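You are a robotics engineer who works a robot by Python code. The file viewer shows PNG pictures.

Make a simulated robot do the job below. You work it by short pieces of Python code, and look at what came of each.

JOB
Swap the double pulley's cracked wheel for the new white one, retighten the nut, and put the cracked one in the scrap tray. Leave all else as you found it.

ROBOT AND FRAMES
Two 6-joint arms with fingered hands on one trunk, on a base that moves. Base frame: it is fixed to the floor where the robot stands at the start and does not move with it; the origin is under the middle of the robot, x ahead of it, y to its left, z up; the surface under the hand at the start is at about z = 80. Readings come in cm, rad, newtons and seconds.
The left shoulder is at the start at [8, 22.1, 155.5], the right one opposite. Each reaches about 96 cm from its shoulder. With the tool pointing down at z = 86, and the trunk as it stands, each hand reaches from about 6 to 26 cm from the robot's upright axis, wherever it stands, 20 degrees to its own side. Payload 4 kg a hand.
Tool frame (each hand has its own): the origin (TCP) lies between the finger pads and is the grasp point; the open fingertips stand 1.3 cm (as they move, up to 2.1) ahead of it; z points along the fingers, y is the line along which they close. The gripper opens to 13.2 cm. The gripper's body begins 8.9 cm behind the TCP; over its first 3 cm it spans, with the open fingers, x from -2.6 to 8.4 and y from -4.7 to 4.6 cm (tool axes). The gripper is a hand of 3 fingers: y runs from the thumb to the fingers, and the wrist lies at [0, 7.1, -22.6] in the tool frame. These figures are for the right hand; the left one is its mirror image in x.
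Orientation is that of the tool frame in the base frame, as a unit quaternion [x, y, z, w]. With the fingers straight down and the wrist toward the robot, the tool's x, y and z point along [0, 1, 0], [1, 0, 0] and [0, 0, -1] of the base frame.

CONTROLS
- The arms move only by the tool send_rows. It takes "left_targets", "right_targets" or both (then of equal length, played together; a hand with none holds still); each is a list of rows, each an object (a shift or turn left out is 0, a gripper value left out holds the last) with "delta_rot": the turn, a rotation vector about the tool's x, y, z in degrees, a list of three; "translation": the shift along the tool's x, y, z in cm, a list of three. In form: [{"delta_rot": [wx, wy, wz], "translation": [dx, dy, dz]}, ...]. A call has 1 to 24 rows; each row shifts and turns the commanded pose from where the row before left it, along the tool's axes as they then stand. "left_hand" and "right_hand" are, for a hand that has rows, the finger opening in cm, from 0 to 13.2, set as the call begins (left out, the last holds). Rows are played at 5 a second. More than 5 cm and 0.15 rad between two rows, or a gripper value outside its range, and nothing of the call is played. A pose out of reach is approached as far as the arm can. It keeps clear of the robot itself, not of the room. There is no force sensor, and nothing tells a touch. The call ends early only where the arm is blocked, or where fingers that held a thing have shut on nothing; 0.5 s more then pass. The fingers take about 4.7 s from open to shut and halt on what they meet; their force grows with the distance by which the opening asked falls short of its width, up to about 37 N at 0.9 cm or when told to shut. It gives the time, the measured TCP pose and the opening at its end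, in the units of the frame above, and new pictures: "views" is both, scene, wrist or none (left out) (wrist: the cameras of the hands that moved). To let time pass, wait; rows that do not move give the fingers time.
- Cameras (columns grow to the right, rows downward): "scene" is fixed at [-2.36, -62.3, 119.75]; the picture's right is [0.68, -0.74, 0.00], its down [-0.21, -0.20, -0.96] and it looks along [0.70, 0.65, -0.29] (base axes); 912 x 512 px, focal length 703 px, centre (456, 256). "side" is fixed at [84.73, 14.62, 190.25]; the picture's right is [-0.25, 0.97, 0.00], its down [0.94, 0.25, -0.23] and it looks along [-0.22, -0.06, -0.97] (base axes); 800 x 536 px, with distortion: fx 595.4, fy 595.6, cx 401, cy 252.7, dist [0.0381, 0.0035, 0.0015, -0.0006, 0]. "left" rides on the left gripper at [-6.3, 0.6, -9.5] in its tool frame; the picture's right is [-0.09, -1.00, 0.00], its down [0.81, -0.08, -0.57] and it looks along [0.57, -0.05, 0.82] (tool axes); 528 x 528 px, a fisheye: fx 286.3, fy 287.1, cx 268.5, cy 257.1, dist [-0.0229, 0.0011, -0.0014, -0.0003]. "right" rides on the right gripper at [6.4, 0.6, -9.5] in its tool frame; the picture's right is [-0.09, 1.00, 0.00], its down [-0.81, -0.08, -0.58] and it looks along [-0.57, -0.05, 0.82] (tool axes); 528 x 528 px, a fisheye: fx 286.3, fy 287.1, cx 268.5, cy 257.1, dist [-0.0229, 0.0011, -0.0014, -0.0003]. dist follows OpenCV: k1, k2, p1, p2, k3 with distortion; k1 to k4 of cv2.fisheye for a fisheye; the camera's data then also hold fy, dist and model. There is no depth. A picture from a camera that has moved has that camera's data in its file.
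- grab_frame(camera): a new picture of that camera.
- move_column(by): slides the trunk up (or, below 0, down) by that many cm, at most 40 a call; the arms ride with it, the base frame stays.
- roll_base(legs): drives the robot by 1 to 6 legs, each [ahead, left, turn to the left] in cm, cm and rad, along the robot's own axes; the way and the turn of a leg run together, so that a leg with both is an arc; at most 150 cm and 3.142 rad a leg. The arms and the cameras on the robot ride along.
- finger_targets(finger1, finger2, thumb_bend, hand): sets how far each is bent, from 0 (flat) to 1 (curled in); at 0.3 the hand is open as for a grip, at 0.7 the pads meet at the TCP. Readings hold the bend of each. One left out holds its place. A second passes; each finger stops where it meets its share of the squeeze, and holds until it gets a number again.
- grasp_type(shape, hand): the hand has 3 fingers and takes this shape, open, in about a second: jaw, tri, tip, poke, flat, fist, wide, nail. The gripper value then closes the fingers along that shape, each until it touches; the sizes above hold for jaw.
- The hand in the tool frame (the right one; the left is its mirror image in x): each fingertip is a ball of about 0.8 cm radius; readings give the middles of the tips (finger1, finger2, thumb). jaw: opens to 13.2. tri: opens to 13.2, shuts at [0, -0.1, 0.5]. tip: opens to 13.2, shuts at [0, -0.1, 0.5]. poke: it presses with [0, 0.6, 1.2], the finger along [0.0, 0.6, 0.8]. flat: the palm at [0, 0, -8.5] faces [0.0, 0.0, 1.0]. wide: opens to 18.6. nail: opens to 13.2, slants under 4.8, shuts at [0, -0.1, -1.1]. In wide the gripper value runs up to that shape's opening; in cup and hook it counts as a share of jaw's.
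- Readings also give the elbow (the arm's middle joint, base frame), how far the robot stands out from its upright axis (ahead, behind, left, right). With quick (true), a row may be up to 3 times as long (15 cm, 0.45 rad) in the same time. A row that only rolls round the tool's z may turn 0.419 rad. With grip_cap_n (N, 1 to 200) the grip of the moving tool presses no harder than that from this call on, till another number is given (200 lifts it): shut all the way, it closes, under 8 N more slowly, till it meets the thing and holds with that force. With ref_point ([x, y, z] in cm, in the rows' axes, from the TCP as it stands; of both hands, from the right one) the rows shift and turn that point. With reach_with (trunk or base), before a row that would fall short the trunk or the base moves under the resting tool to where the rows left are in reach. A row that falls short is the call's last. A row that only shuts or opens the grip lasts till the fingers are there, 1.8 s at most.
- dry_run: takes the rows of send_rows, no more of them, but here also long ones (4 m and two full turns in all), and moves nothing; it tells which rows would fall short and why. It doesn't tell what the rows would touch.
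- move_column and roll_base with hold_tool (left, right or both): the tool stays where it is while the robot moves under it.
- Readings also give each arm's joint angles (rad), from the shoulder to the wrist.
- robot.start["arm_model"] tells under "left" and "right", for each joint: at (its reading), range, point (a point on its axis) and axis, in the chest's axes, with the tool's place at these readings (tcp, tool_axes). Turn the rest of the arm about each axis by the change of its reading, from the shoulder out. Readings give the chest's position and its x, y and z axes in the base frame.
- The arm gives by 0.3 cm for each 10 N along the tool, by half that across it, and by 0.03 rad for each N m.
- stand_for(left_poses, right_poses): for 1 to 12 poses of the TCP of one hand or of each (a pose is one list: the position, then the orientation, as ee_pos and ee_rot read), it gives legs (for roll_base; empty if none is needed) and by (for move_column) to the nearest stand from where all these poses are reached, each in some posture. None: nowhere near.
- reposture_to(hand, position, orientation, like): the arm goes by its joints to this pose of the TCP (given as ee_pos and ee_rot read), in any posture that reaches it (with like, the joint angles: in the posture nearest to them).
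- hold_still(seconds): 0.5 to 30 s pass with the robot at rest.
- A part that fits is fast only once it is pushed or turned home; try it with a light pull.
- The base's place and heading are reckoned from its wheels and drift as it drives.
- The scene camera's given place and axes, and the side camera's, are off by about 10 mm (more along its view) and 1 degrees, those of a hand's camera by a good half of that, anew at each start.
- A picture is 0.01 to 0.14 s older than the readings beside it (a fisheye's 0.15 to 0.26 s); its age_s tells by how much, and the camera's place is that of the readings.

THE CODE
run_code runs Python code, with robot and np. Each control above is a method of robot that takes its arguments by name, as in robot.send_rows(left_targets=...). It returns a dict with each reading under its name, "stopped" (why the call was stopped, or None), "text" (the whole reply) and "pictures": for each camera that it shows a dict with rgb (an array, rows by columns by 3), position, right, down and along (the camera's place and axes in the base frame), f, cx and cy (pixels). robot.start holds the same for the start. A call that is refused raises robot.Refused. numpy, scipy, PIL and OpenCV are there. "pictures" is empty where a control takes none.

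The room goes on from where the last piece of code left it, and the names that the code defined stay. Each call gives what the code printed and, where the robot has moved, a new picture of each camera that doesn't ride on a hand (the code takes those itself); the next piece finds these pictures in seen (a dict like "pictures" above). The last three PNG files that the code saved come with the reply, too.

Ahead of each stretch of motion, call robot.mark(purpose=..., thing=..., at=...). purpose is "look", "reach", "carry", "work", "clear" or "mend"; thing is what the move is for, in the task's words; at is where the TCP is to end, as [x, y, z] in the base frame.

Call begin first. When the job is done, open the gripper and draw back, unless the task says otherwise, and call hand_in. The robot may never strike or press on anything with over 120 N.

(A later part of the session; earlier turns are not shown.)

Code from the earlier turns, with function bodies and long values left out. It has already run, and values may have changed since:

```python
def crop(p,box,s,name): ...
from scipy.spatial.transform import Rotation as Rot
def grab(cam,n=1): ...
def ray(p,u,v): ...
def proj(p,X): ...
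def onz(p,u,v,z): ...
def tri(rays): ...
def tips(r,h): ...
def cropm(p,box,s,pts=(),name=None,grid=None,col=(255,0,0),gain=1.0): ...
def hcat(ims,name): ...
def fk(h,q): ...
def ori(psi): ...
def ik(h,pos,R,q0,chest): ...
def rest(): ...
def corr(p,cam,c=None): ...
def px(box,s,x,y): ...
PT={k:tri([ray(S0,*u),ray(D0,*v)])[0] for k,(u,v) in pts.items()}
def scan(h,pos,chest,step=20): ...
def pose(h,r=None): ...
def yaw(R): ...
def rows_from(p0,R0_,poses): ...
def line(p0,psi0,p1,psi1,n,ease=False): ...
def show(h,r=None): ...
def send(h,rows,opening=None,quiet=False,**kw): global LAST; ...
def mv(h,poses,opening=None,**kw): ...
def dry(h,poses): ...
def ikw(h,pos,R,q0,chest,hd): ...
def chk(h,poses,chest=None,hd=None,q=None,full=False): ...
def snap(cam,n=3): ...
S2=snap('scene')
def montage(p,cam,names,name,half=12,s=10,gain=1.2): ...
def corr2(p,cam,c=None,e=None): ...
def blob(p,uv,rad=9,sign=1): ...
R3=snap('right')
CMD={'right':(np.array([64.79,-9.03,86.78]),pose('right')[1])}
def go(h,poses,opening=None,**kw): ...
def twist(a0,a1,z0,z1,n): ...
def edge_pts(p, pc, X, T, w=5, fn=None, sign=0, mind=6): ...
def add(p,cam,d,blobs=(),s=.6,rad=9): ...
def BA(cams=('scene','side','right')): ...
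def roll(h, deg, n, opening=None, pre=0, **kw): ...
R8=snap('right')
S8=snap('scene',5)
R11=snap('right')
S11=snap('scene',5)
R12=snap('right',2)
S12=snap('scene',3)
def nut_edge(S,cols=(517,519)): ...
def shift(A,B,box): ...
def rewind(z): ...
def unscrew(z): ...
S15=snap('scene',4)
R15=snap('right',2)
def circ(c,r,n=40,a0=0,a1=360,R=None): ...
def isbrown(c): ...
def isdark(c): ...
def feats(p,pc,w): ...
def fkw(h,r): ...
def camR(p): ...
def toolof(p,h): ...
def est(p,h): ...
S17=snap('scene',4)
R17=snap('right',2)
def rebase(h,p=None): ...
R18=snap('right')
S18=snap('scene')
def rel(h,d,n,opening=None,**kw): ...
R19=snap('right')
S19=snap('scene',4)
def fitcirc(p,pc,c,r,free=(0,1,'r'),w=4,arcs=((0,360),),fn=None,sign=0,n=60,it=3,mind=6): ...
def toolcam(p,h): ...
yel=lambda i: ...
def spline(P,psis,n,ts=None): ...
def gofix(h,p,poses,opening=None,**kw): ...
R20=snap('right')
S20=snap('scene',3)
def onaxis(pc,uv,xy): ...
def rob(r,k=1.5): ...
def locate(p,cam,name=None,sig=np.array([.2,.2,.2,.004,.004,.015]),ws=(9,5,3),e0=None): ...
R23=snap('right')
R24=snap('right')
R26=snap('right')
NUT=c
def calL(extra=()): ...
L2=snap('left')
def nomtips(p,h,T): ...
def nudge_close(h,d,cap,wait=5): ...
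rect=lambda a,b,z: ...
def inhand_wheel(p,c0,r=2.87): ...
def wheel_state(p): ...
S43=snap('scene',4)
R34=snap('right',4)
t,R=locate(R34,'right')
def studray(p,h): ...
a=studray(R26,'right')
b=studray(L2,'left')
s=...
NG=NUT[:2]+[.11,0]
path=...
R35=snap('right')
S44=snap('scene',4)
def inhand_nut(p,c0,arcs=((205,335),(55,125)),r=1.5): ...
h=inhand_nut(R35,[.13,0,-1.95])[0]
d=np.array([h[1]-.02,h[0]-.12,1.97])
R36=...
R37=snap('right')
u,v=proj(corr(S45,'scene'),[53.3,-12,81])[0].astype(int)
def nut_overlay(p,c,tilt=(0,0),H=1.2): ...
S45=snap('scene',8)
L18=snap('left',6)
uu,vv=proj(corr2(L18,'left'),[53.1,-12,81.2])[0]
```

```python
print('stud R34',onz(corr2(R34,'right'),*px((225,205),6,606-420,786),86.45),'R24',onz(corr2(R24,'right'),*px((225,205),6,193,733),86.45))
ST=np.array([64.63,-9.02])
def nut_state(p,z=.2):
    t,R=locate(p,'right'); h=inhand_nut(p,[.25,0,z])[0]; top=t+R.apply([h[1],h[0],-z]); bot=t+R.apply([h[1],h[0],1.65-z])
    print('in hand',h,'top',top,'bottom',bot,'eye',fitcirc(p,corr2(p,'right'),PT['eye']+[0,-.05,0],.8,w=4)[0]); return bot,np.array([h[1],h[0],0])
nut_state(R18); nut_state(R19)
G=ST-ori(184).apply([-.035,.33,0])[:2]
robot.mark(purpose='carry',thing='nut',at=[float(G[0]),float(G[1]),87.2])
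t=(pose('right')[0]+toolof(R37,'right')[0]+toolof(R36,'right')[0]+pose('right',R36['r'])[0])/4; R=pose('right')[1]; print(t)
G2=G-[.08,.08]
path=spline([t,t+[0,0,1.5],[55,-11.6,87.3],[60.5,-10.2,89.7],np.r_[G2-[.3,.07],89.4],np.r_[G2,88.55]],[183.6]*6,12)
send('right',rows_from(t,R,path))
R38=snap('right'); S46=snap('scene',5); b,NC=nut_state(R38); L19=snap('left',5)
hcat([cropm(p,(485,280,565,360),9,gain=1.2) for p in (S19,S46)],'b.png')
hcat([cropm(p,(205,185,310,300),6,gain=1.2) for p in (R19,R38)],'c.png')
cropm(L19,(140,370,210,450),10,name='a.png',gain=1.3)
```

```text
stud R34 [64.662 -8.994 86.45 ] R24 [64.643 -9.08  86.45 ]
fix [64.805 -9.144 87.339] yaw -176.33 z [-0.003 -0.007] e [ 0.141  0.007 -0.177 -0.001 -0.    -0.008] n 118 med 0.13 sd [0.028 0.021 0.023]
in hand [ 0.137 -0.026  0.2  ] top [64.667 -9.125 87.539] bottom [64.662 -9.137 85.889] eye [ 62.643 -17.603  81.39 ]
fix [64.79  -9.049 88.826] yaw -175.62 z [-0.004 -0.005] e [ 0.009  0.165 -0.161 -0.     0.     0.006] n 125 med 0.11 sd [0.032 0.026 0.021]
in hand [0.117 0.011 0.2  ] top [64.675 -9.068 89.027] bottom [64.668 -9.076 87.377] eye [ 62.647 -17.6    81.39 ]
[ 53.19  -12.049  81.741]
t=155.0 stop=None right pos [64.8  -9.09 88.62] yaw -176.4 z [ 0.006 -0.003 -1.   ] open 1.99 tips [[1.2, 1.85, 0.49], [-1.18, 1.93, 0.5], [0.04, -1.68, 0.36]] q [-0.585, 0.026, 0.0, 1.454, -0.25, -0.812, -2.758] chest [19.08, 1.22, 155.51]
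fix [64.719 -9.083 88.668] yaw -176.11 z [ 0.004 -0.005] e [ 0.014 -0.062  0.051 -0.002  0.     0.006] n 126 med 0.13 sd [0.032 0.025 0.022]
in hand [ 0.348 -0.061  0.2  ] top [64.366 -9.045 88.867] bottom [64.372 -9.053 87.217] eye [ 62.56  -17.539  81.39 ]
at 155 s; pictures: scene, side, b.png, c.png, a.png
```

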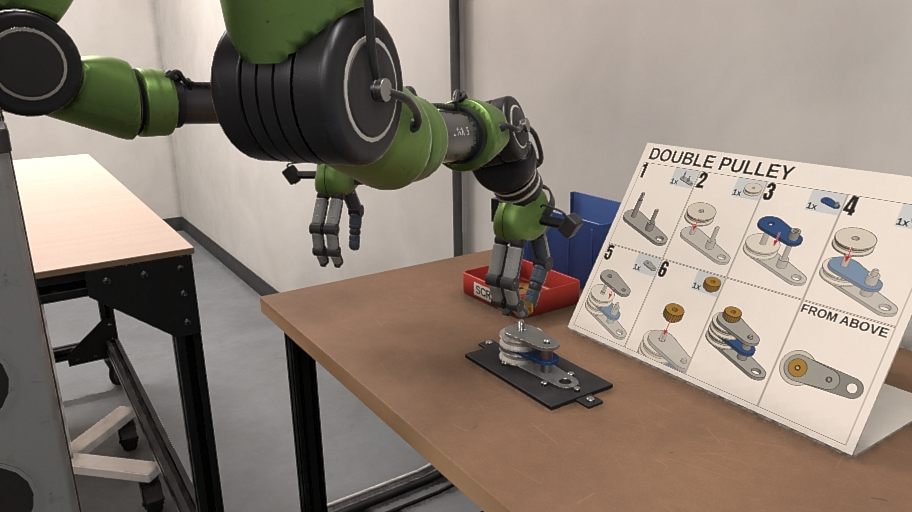

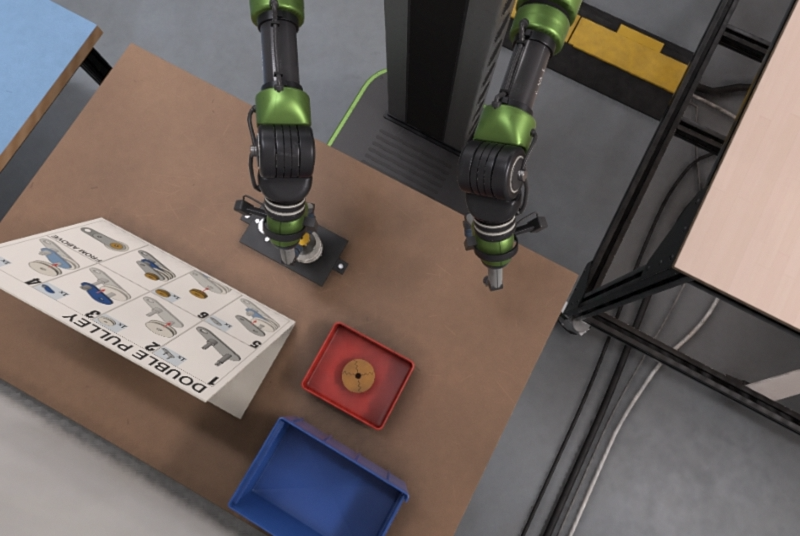

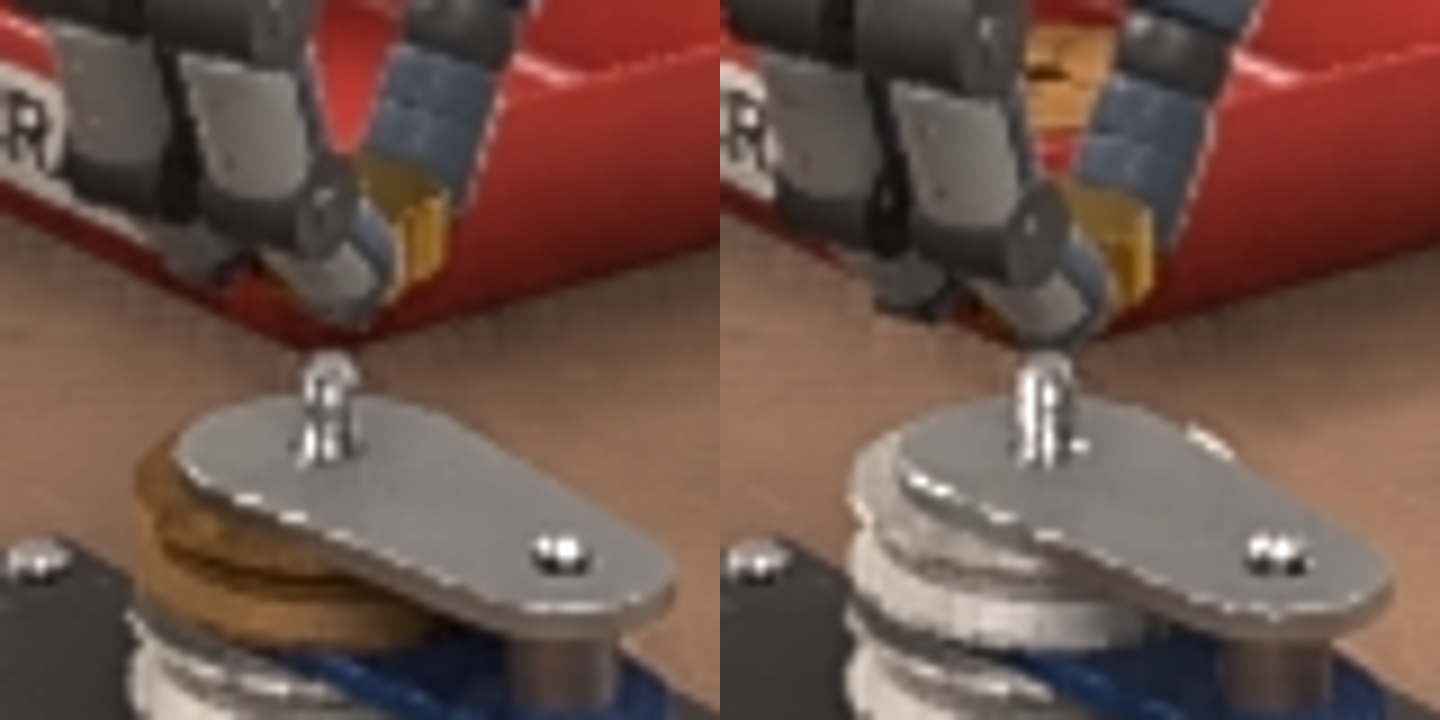

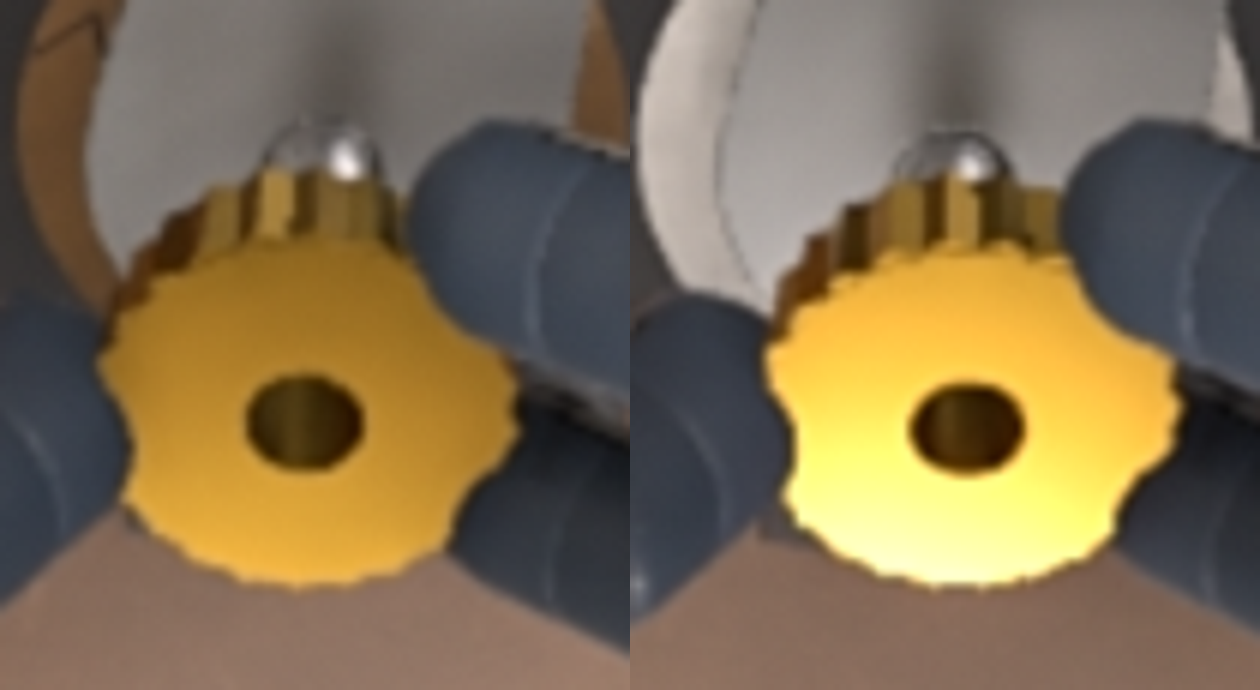

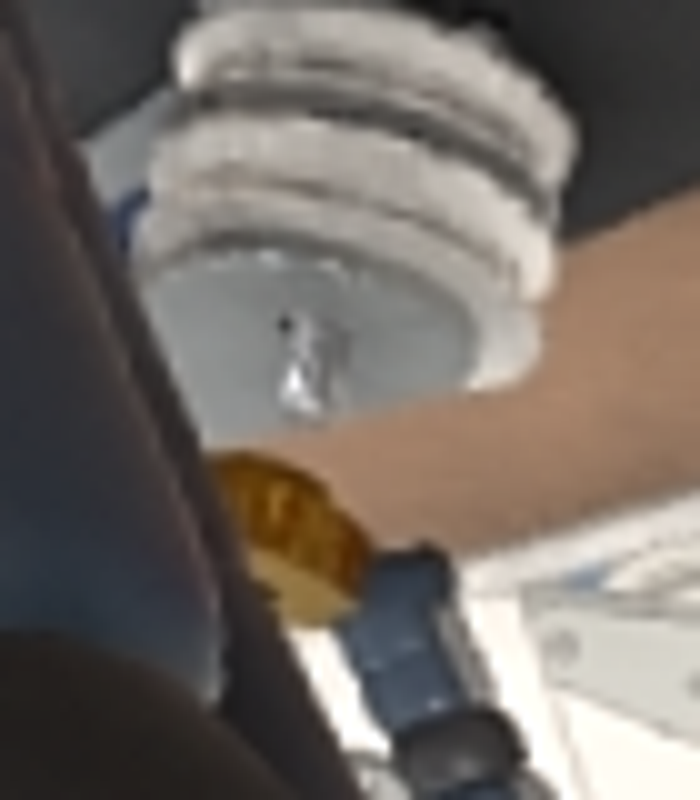

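```python
ST=np.array([64.65,-9.02])
rel('right',np.r_[(ST-b[:2])*1.05,-.45],2)
R39=snap('right'); S47=snap('scene',5); b,NC=nut_state(R39); L20=snap('left',5)
hcat([cropm(p,(485,280,565,360),9,gain=1.2) for p in (S18,S47)],'b.png')
hcat([cropm(R39,(205,185,310,300),6,gain=1.2),cropm(L20,(140,370,210,450),9,gain=1.3)],'c.png')
```

```text
t=155.8 stop=None right pos [65.17 -9.07 88.04] yaw -176.4 z [ 0.006 -0.003 -1.   ] open 1.99 tips [[1.2, 1.85, 0.49], [-1.18, 1.93, 0.5], [0.04, -1.68, 0.36]] q [-0.583, 0.037, 0.0, 1.426, -0.251, -0.794, -2.754] chest [19.1, 1.23, 155.5]
fix [65.116 -8.984 88.094] yaw -176.10 z [ 0.005 -0.005] e [ 0.122  0.043  0.02  -0.001  0.     0.005] n 120 med 0.11 sd [0.031 0.024 0.024]
in hand [ 0.349 -0.061  0.2  ] top [64.763 -8.946 88.292] bottom [64.77  -8.955 86.642] eye [ 62.562 -17.542  81.39 ]
at 156 s; pictures: scene, side, b.png, c.png
```

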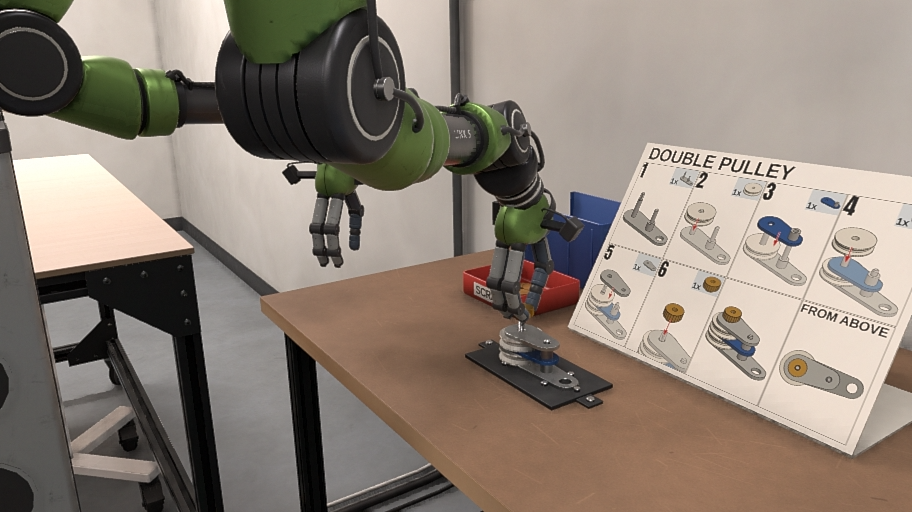

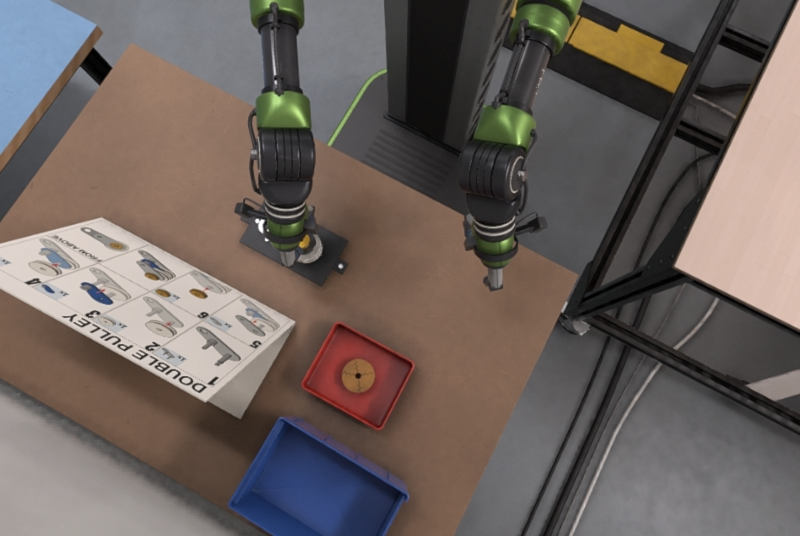

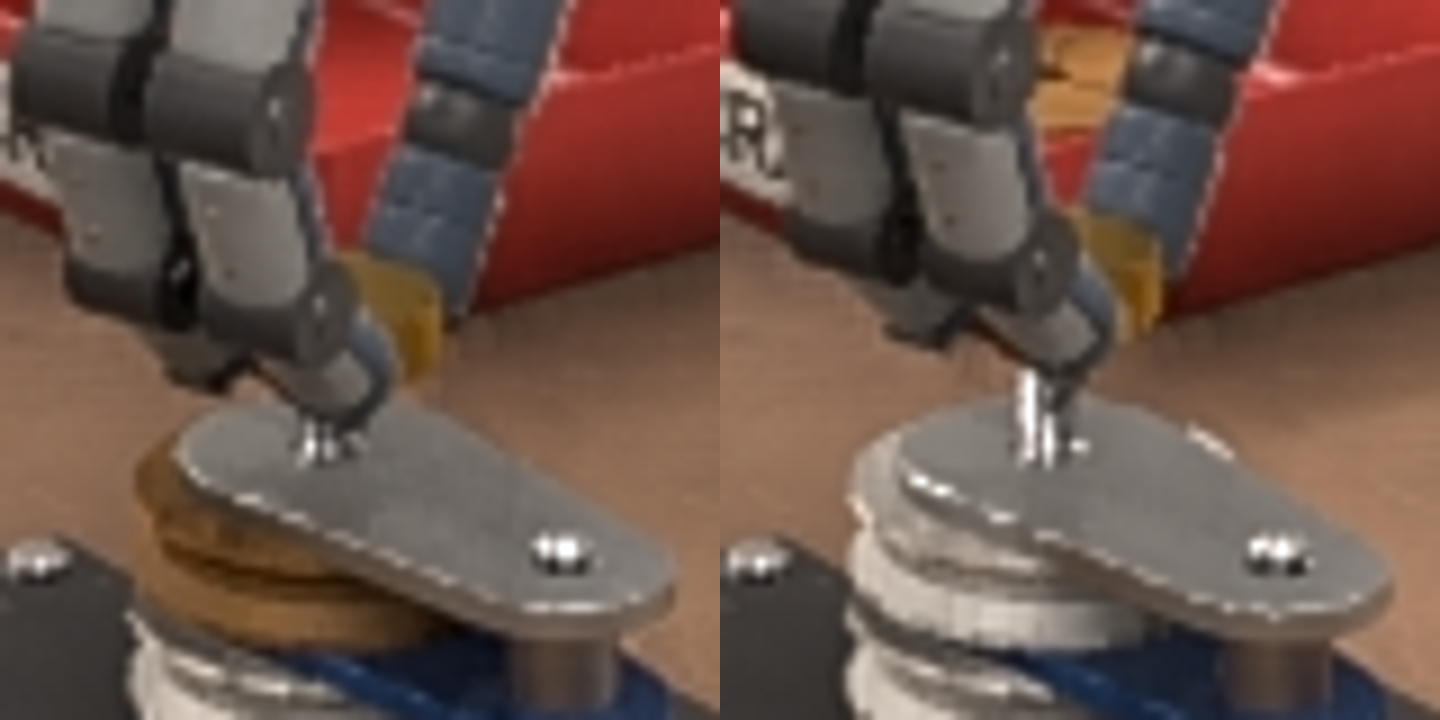

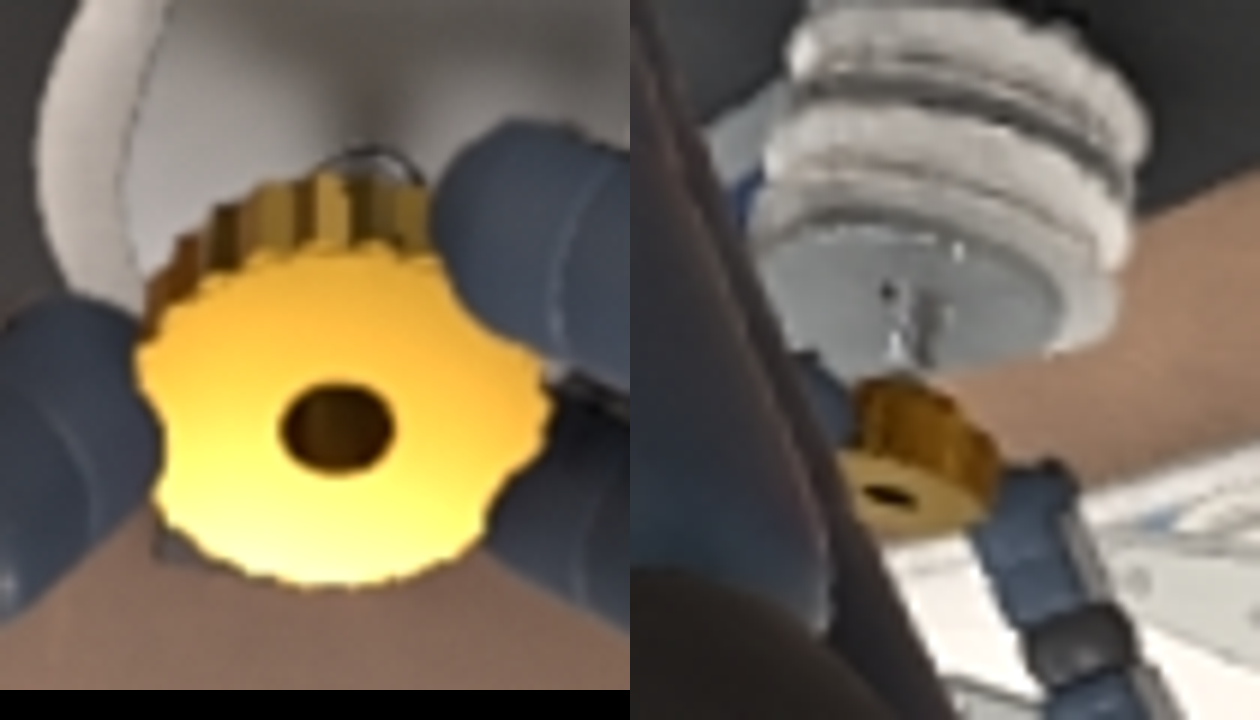

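```python
ST=np.array([64.66,-8.99]); R=pose('right')[1]
rw=lambda d:{'translation':[float(v) for v in R.inv().apply(d)]}
send('right',[rw([-.11,-.03,-.05]),rw([0,0,-.12]),rw([0,0,-.18]),rw([0,0,-.2])])
R40=snap('right'); S48=snap('scene',5); b,NC=nut_state(R40); L21=snap('left',5)
hcat([cropm(p,(485,280,565,360),9,gain=1.2) for p in (S18,S48)],'b.png')
hcat([cropm(R40,(205,185,310,300),6,gain=1.2),cropm(L21,(140,370,210,450),9,gain=1.3)],'c.png')
```

```text
t=156.9 stop=None right pos [64.96 -9.08 87.69] yaw -176.4 z [ 0.006 -0.003 -1.   ] open 2.01 tips [[1.2, 1.85, 0.49], [-1.18, 1.93, 0.5], [0.04, -1.68, 0.36]] q [-0.583, 0.04, 0.0, 1.408, -0.255, -0.778, -2.751] chest [19.06, 1.23, 155.5]
fix [65.067 -8.995 87.653] yaw -176.10 z [ 0.004 -0.006] e [ 0.082 -0.002  0.027 -0.002 -0.     0.004] n 118 med 0.13 sd [0.03  0.022 0.023]
in hand [ 0.353 -0.075  0.2  ] top [64.709 -8.943 87.851] bottom [64.716 -8.953 86.201] eye [ 62.563 -17.541  81.39 ]
at 157 s; pictures: scene, side, b.png, c.png
```

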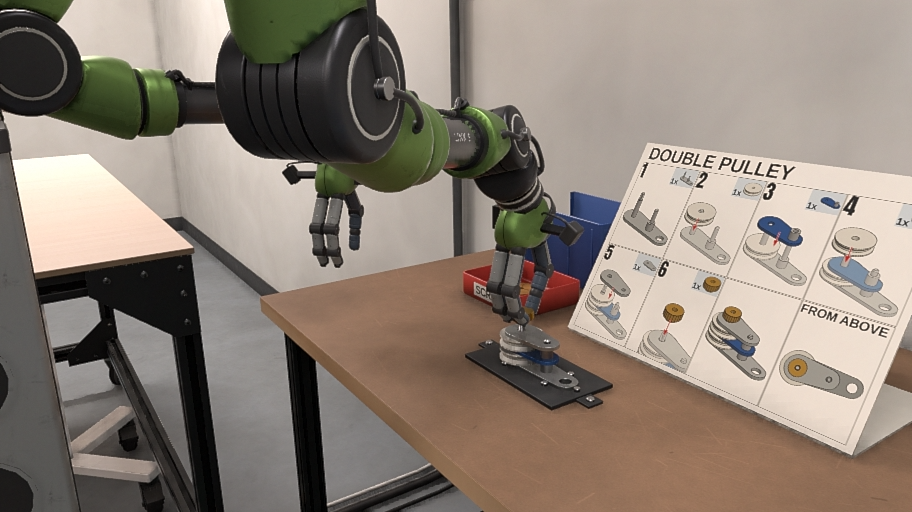

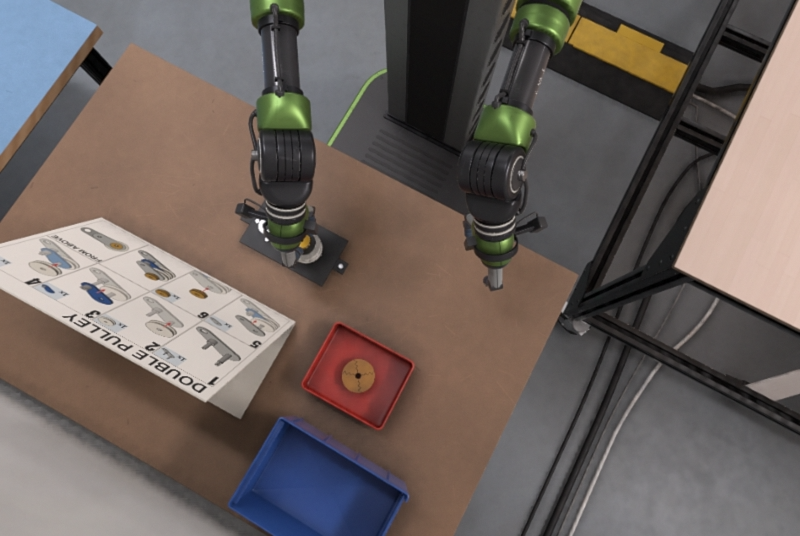

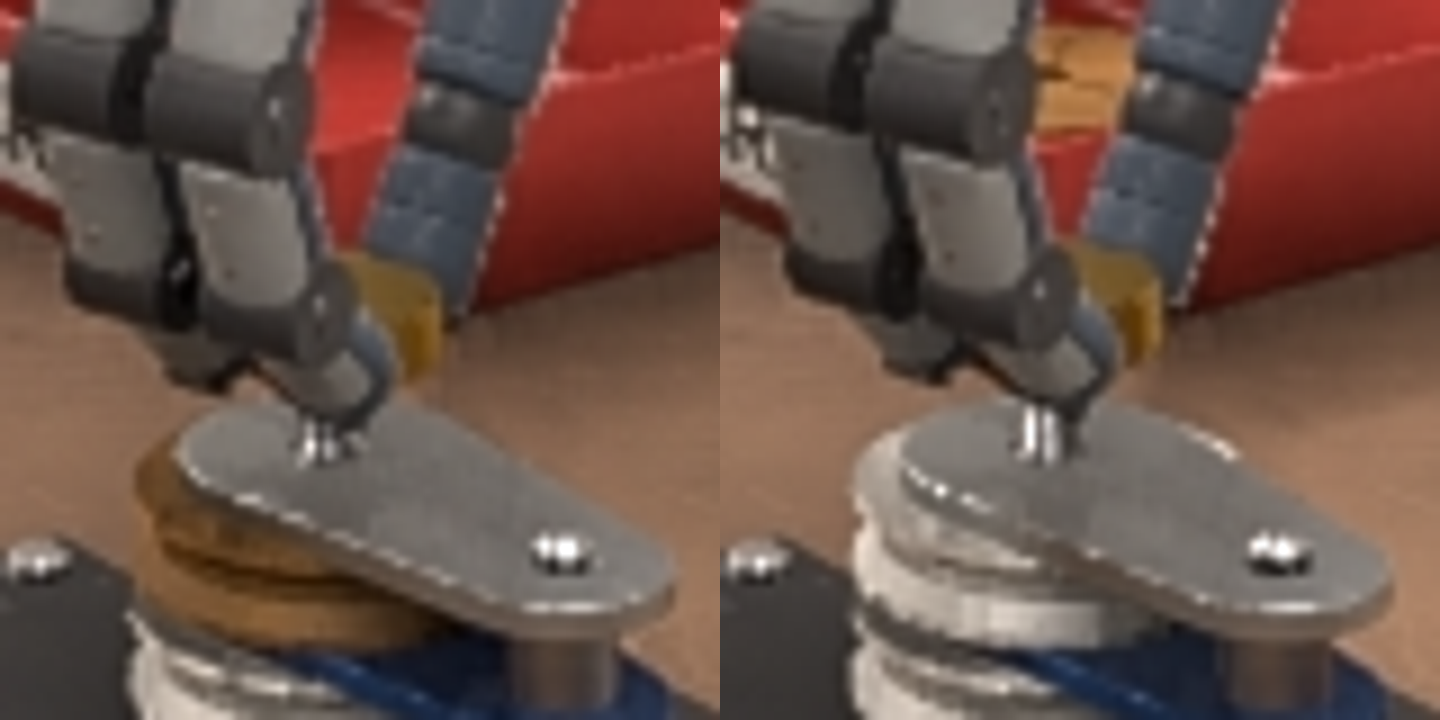

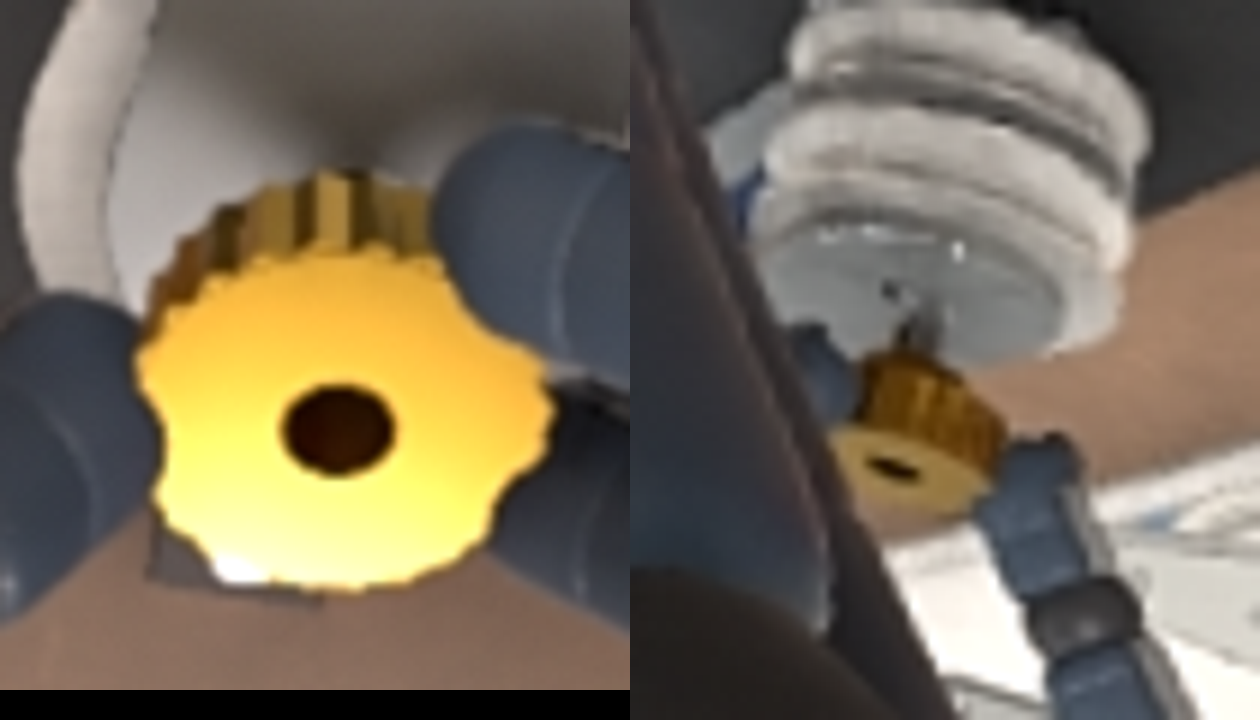

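```python
rel('right',[-.03,-.02,-.68],3)
R41=snap('right'); S49=snap('scene',5); b,NC=nut_state(R41)
hcat([cropm(p,(490,295,570,395),6,gain=1.2) for p in (S17,S48,S49)],'b.png')
hcat([cropm(p,(215,205,305,295),7,gain=2) for p in (R17,R41)],'c.png')
```

```text
t=157.7 stop=None right pos [65.07 -9.21 87.12] yaw -176.4 z [ 0.003 -0.003 -1.   ] open 2.02 tips [[1.2, 1.85, 0.49], [-1.25, 1.87, 0.5], [0.04, -1.68, 0.36]] q [-0.581, 0.042, 0.0, 1.389, -0.257, -0.763, -2.747] chest [19.05, 1.25, 155.52]
fix [64.999 -9.066 86.961] yaw -176.10 z [ 0.004 -0.007] e [-0.008 -0.08  -0.089 -0.004 -0.     0.005] n 116 med 0.11 sd [0.027 0.02  0.022]
in hand [ 0.328 -0.075  0.2  ] top [64.665 -9.011 87.16 ] bottom [64.672 -9.022 85.51 ] eye [ 62.551 -17.571  81.39 ]
at 158 s; pictures: scene, side, b.png, c.png
```

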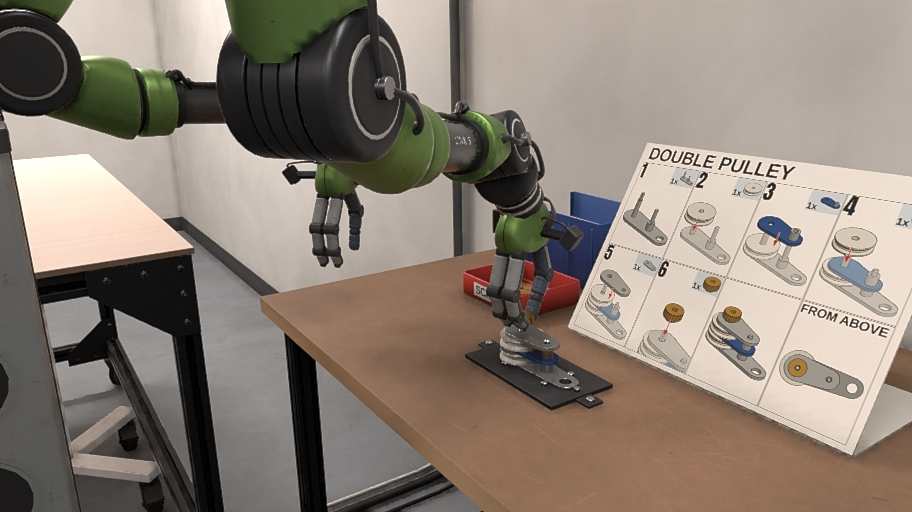

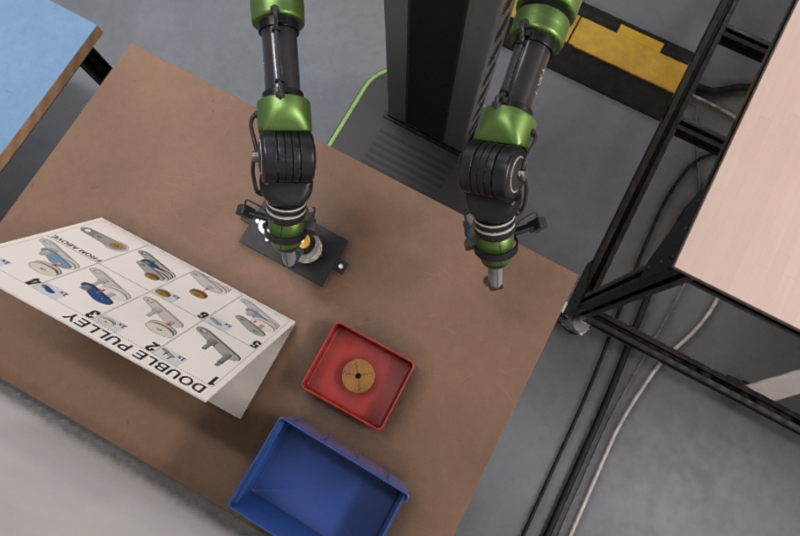

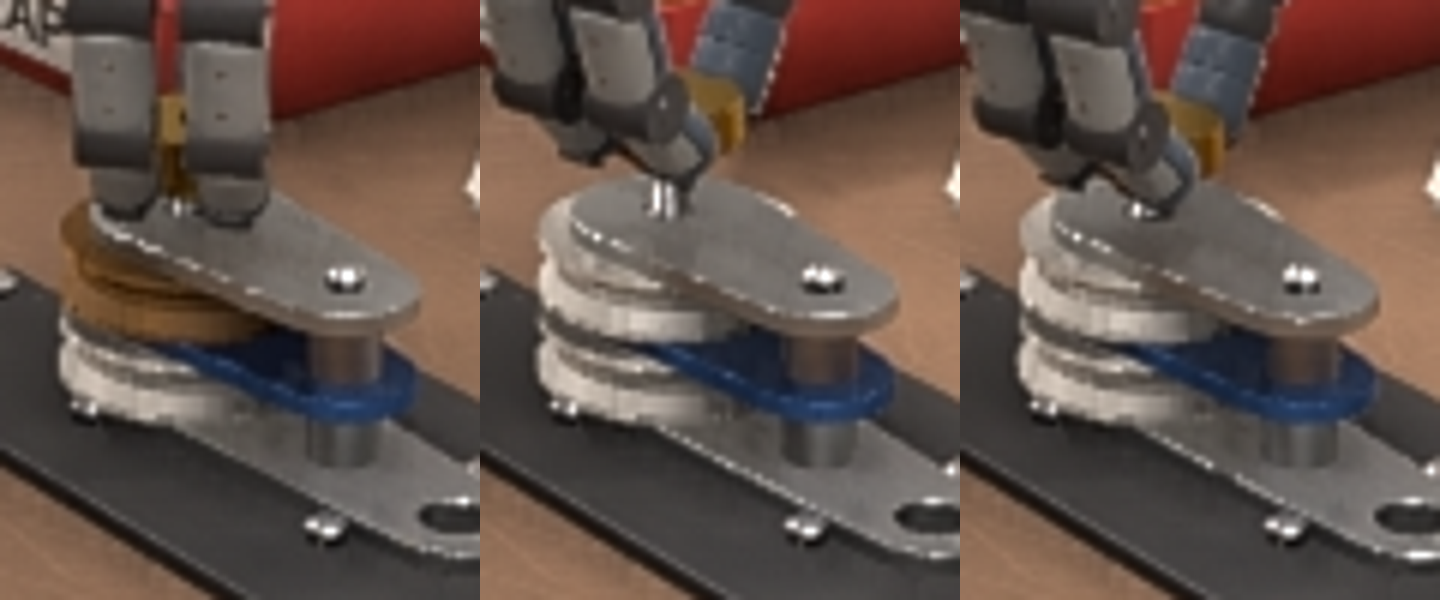

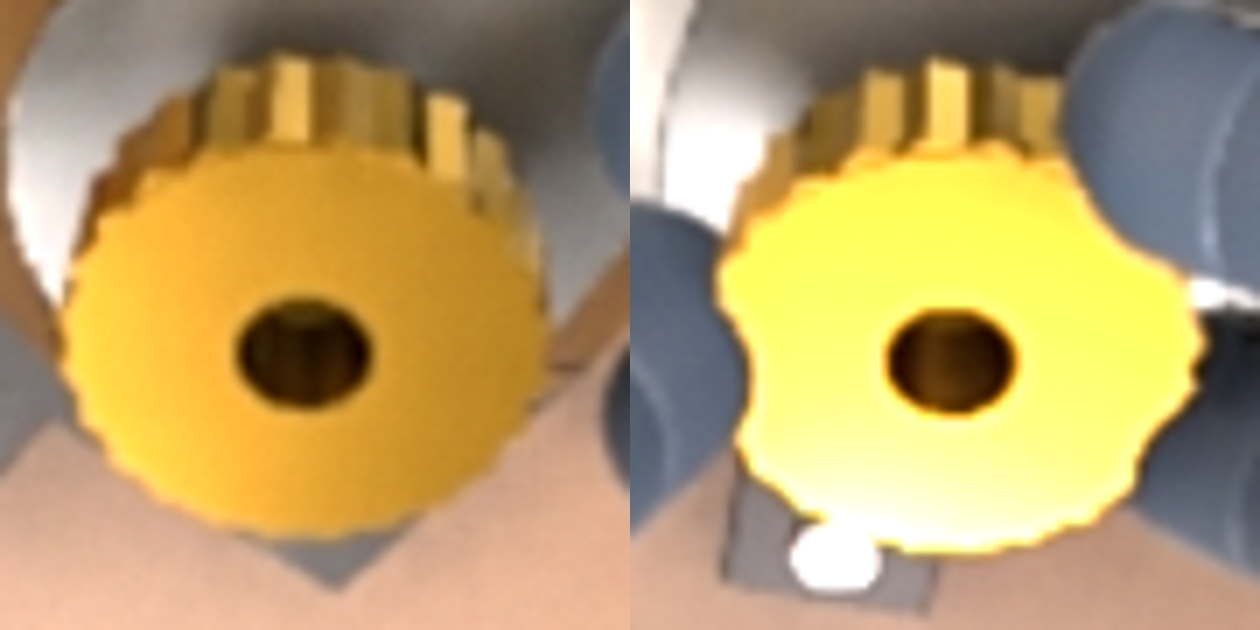

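```python
robot.mark(purpose='work',thing='nut',at=[64.7,-9.05,86.7])
NC=np.array([-.05,.32,0]); AX=np.array([64.71,-9.05])
CMD['right']=(np.r_[AX,87.08]-ori(183.6).apply(NC),pose('right')[1])
go('right',twist(183.6,167,87.08,86.95,2)+twist(167,17,86.95,86.88,18))
R42=snap('right',2); S50=snap('scene',3); locate(R42,'right'); print(shift(S49,S50,(496,336,585,392)))
hcat([cropm(p,(490,295,570,395),6,gain=1.2) for p in (S12,S49,S50)],'b.png')
hcat([cropm(p,(215,205,305,295),7,gain=1.6) for p in (R12,R42)],'c.png')
```

```text
t=162.2 stop=None right pos [64.39 -9.   87.05] yaw 17.4 z [ 0.005  0.006 -1.   ] open 1.98 tips [[1.2, 1.85, 0.49], [-1.25, 1.87, 0.5], [0.04, -1.68, 0.36]] q [-0.543, 0.48, 0.0, 0.773, -0.002, -1.944, -0.007] chest [19.02, 1.08, 155.49]
fix [64.483 -9.161 86.838] yaw 18.40 z [ 0.002 -0.001] e [ 0.013 -0.143 -0.178 -0.006  0.001  0.02 ] n 113 med 0.11 sd [0.025 0.021 0.02 ]
(array([0.015, 0.022], dtype=float32), 0.99)
at 162 s; pictures: scene, side, b.png, c.png
```

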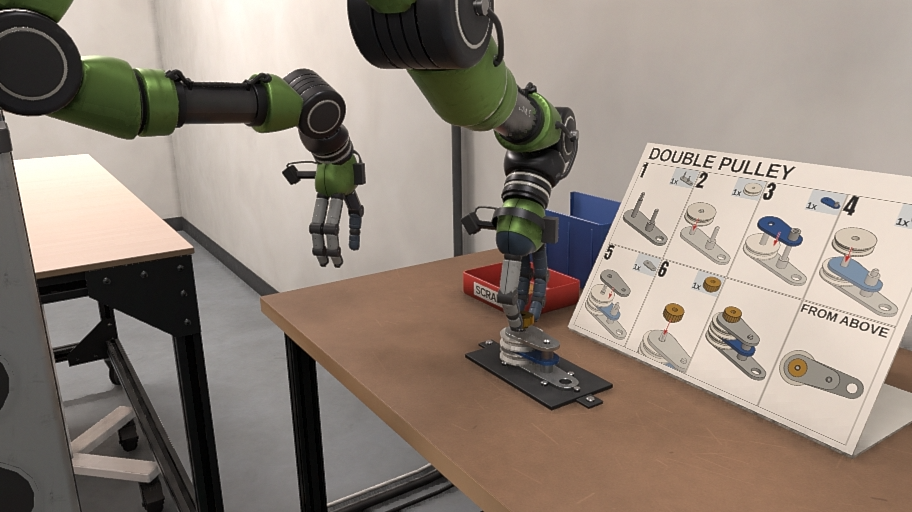

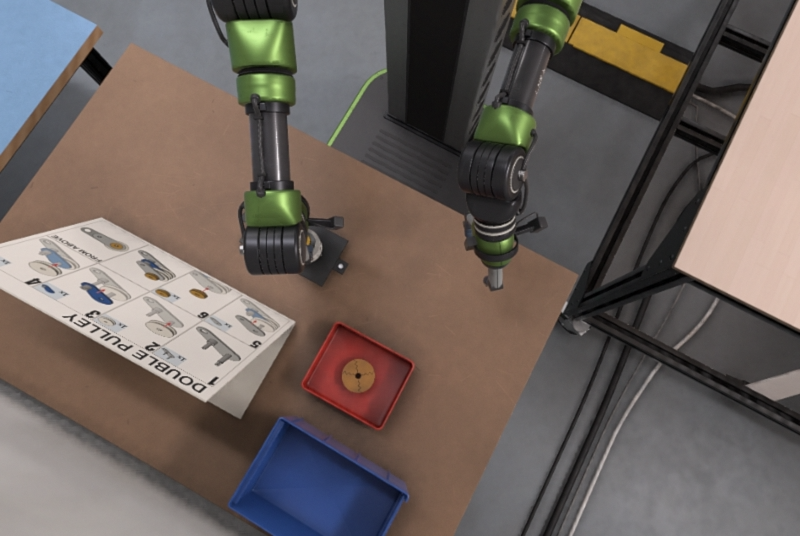

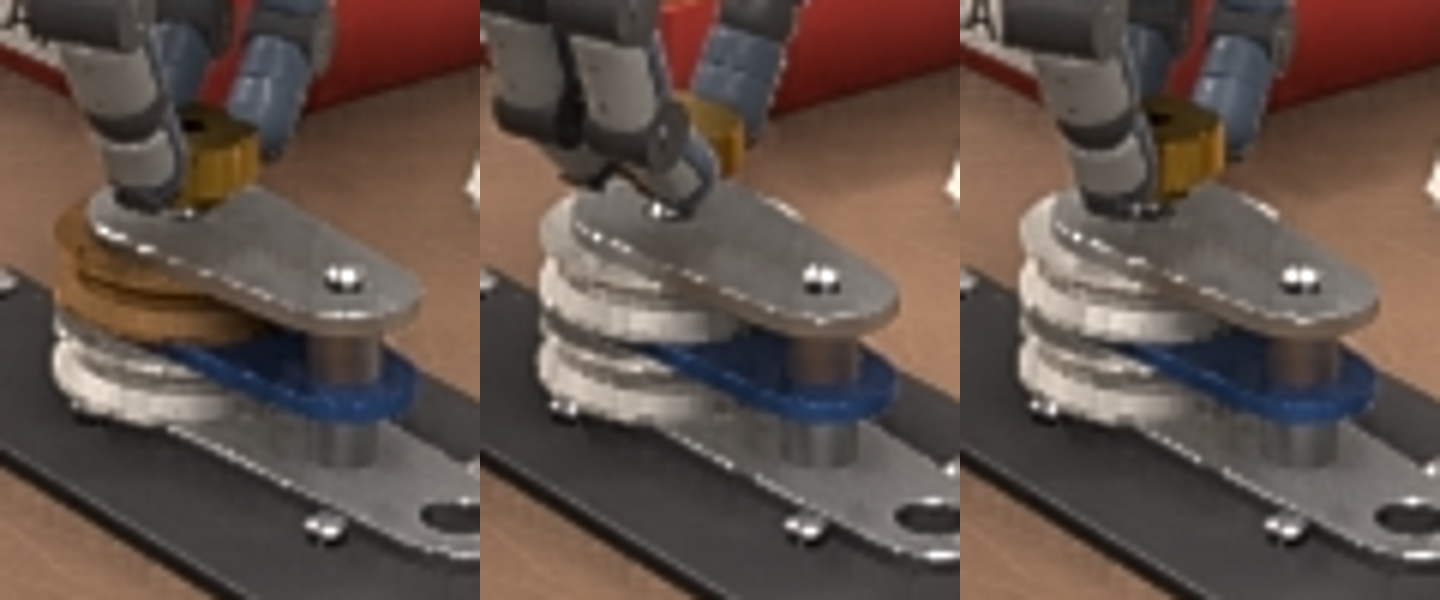

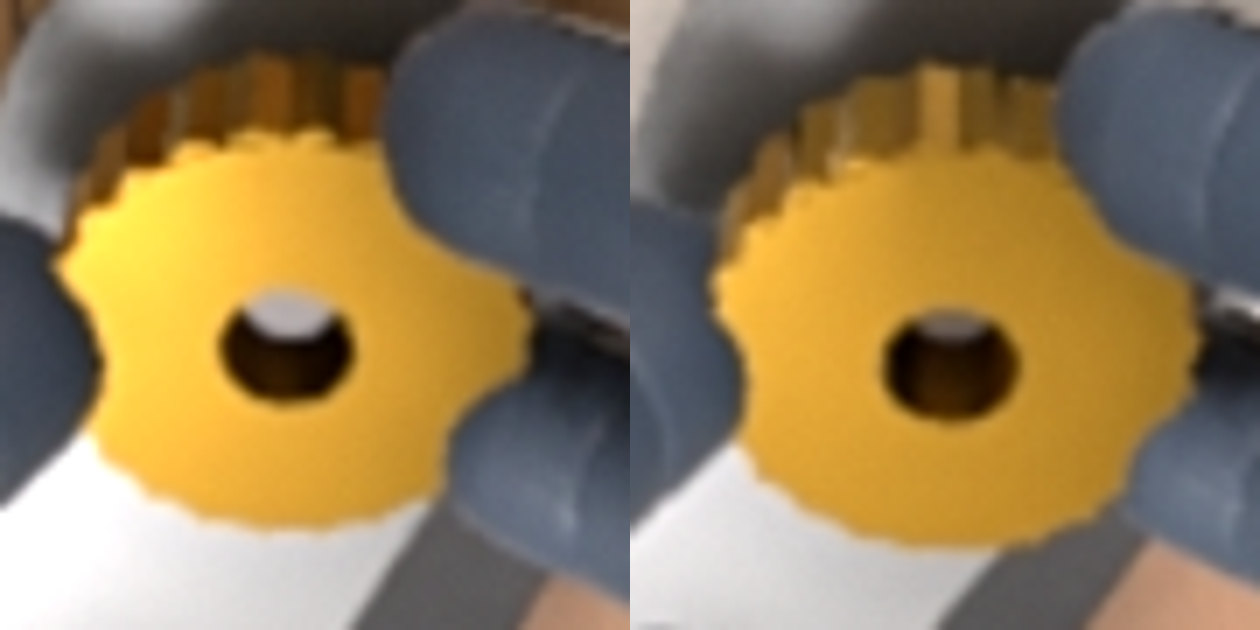

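```python
go('right',twist(17,-150,86.88,86.82,20))
R43=snap('right',2); S51=snap('scene',4); locate(R43,'right'); print(shift(S49,S51,(496,336,585,392)),'edge',nut_edge(S51),nut_edge(S51,(518,520)),[round(float(nut_edge(S)),2) for S in (S2,S8,S11,S15,S17)])
print(inhand_nut(R43,[.3,0,.2])[0])
hcat([cropm(p,(490,295,570,395),6,gain=1.2) for p in (S15,S17,S51)],'b.png')
hcat([cropm(p,(215,205,305,295),7,gain=2) for p in (R15,R43)],'c.png')
```

```text
t=166.8 stop=None right pos [64.87 -8.87 86.94] yaw -149.7 z [ 0.004  0.002 -1.   ] open 1.97 tips [[1.2, 1.85, 0.49], [-1.25, 1.87, 0.5], [0.01, -1.77, 0.44]] q [-0.499, 0.044, 0.0, 1.384, 0.257, -0.759, 2.74] chest [18.91, 1.08, 155.57]
fix [64.921 -8.925 86.822] yaw -148.65 z [0.003 0.002] e [-0.062  0.123 -0.241  0.001  0.001  0.019] n 130 med 0.15 sd [0.017 0.023 0.016]
numpy/_core/fromnumeric.py:3860: RuntimeWarning: Mean of empty slice.
  return _methods._mean(a, axis=axis, dtype=dtype,
numpy/_core/_methods.py:144: RuntimeWarning: invalid value encountered in divide
  ret = ret.dtype.type(ret / rcount)
(array([-0.122,  0.04 ], dtype=float32), 0.98) edge 302.1066 nan [313.86, 313.06, 312.13, 311.28, 310.79]
[ 0.31 -0.09  0.2 ]
at 167 s; pictures: scene, side, b.png, c.png
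```

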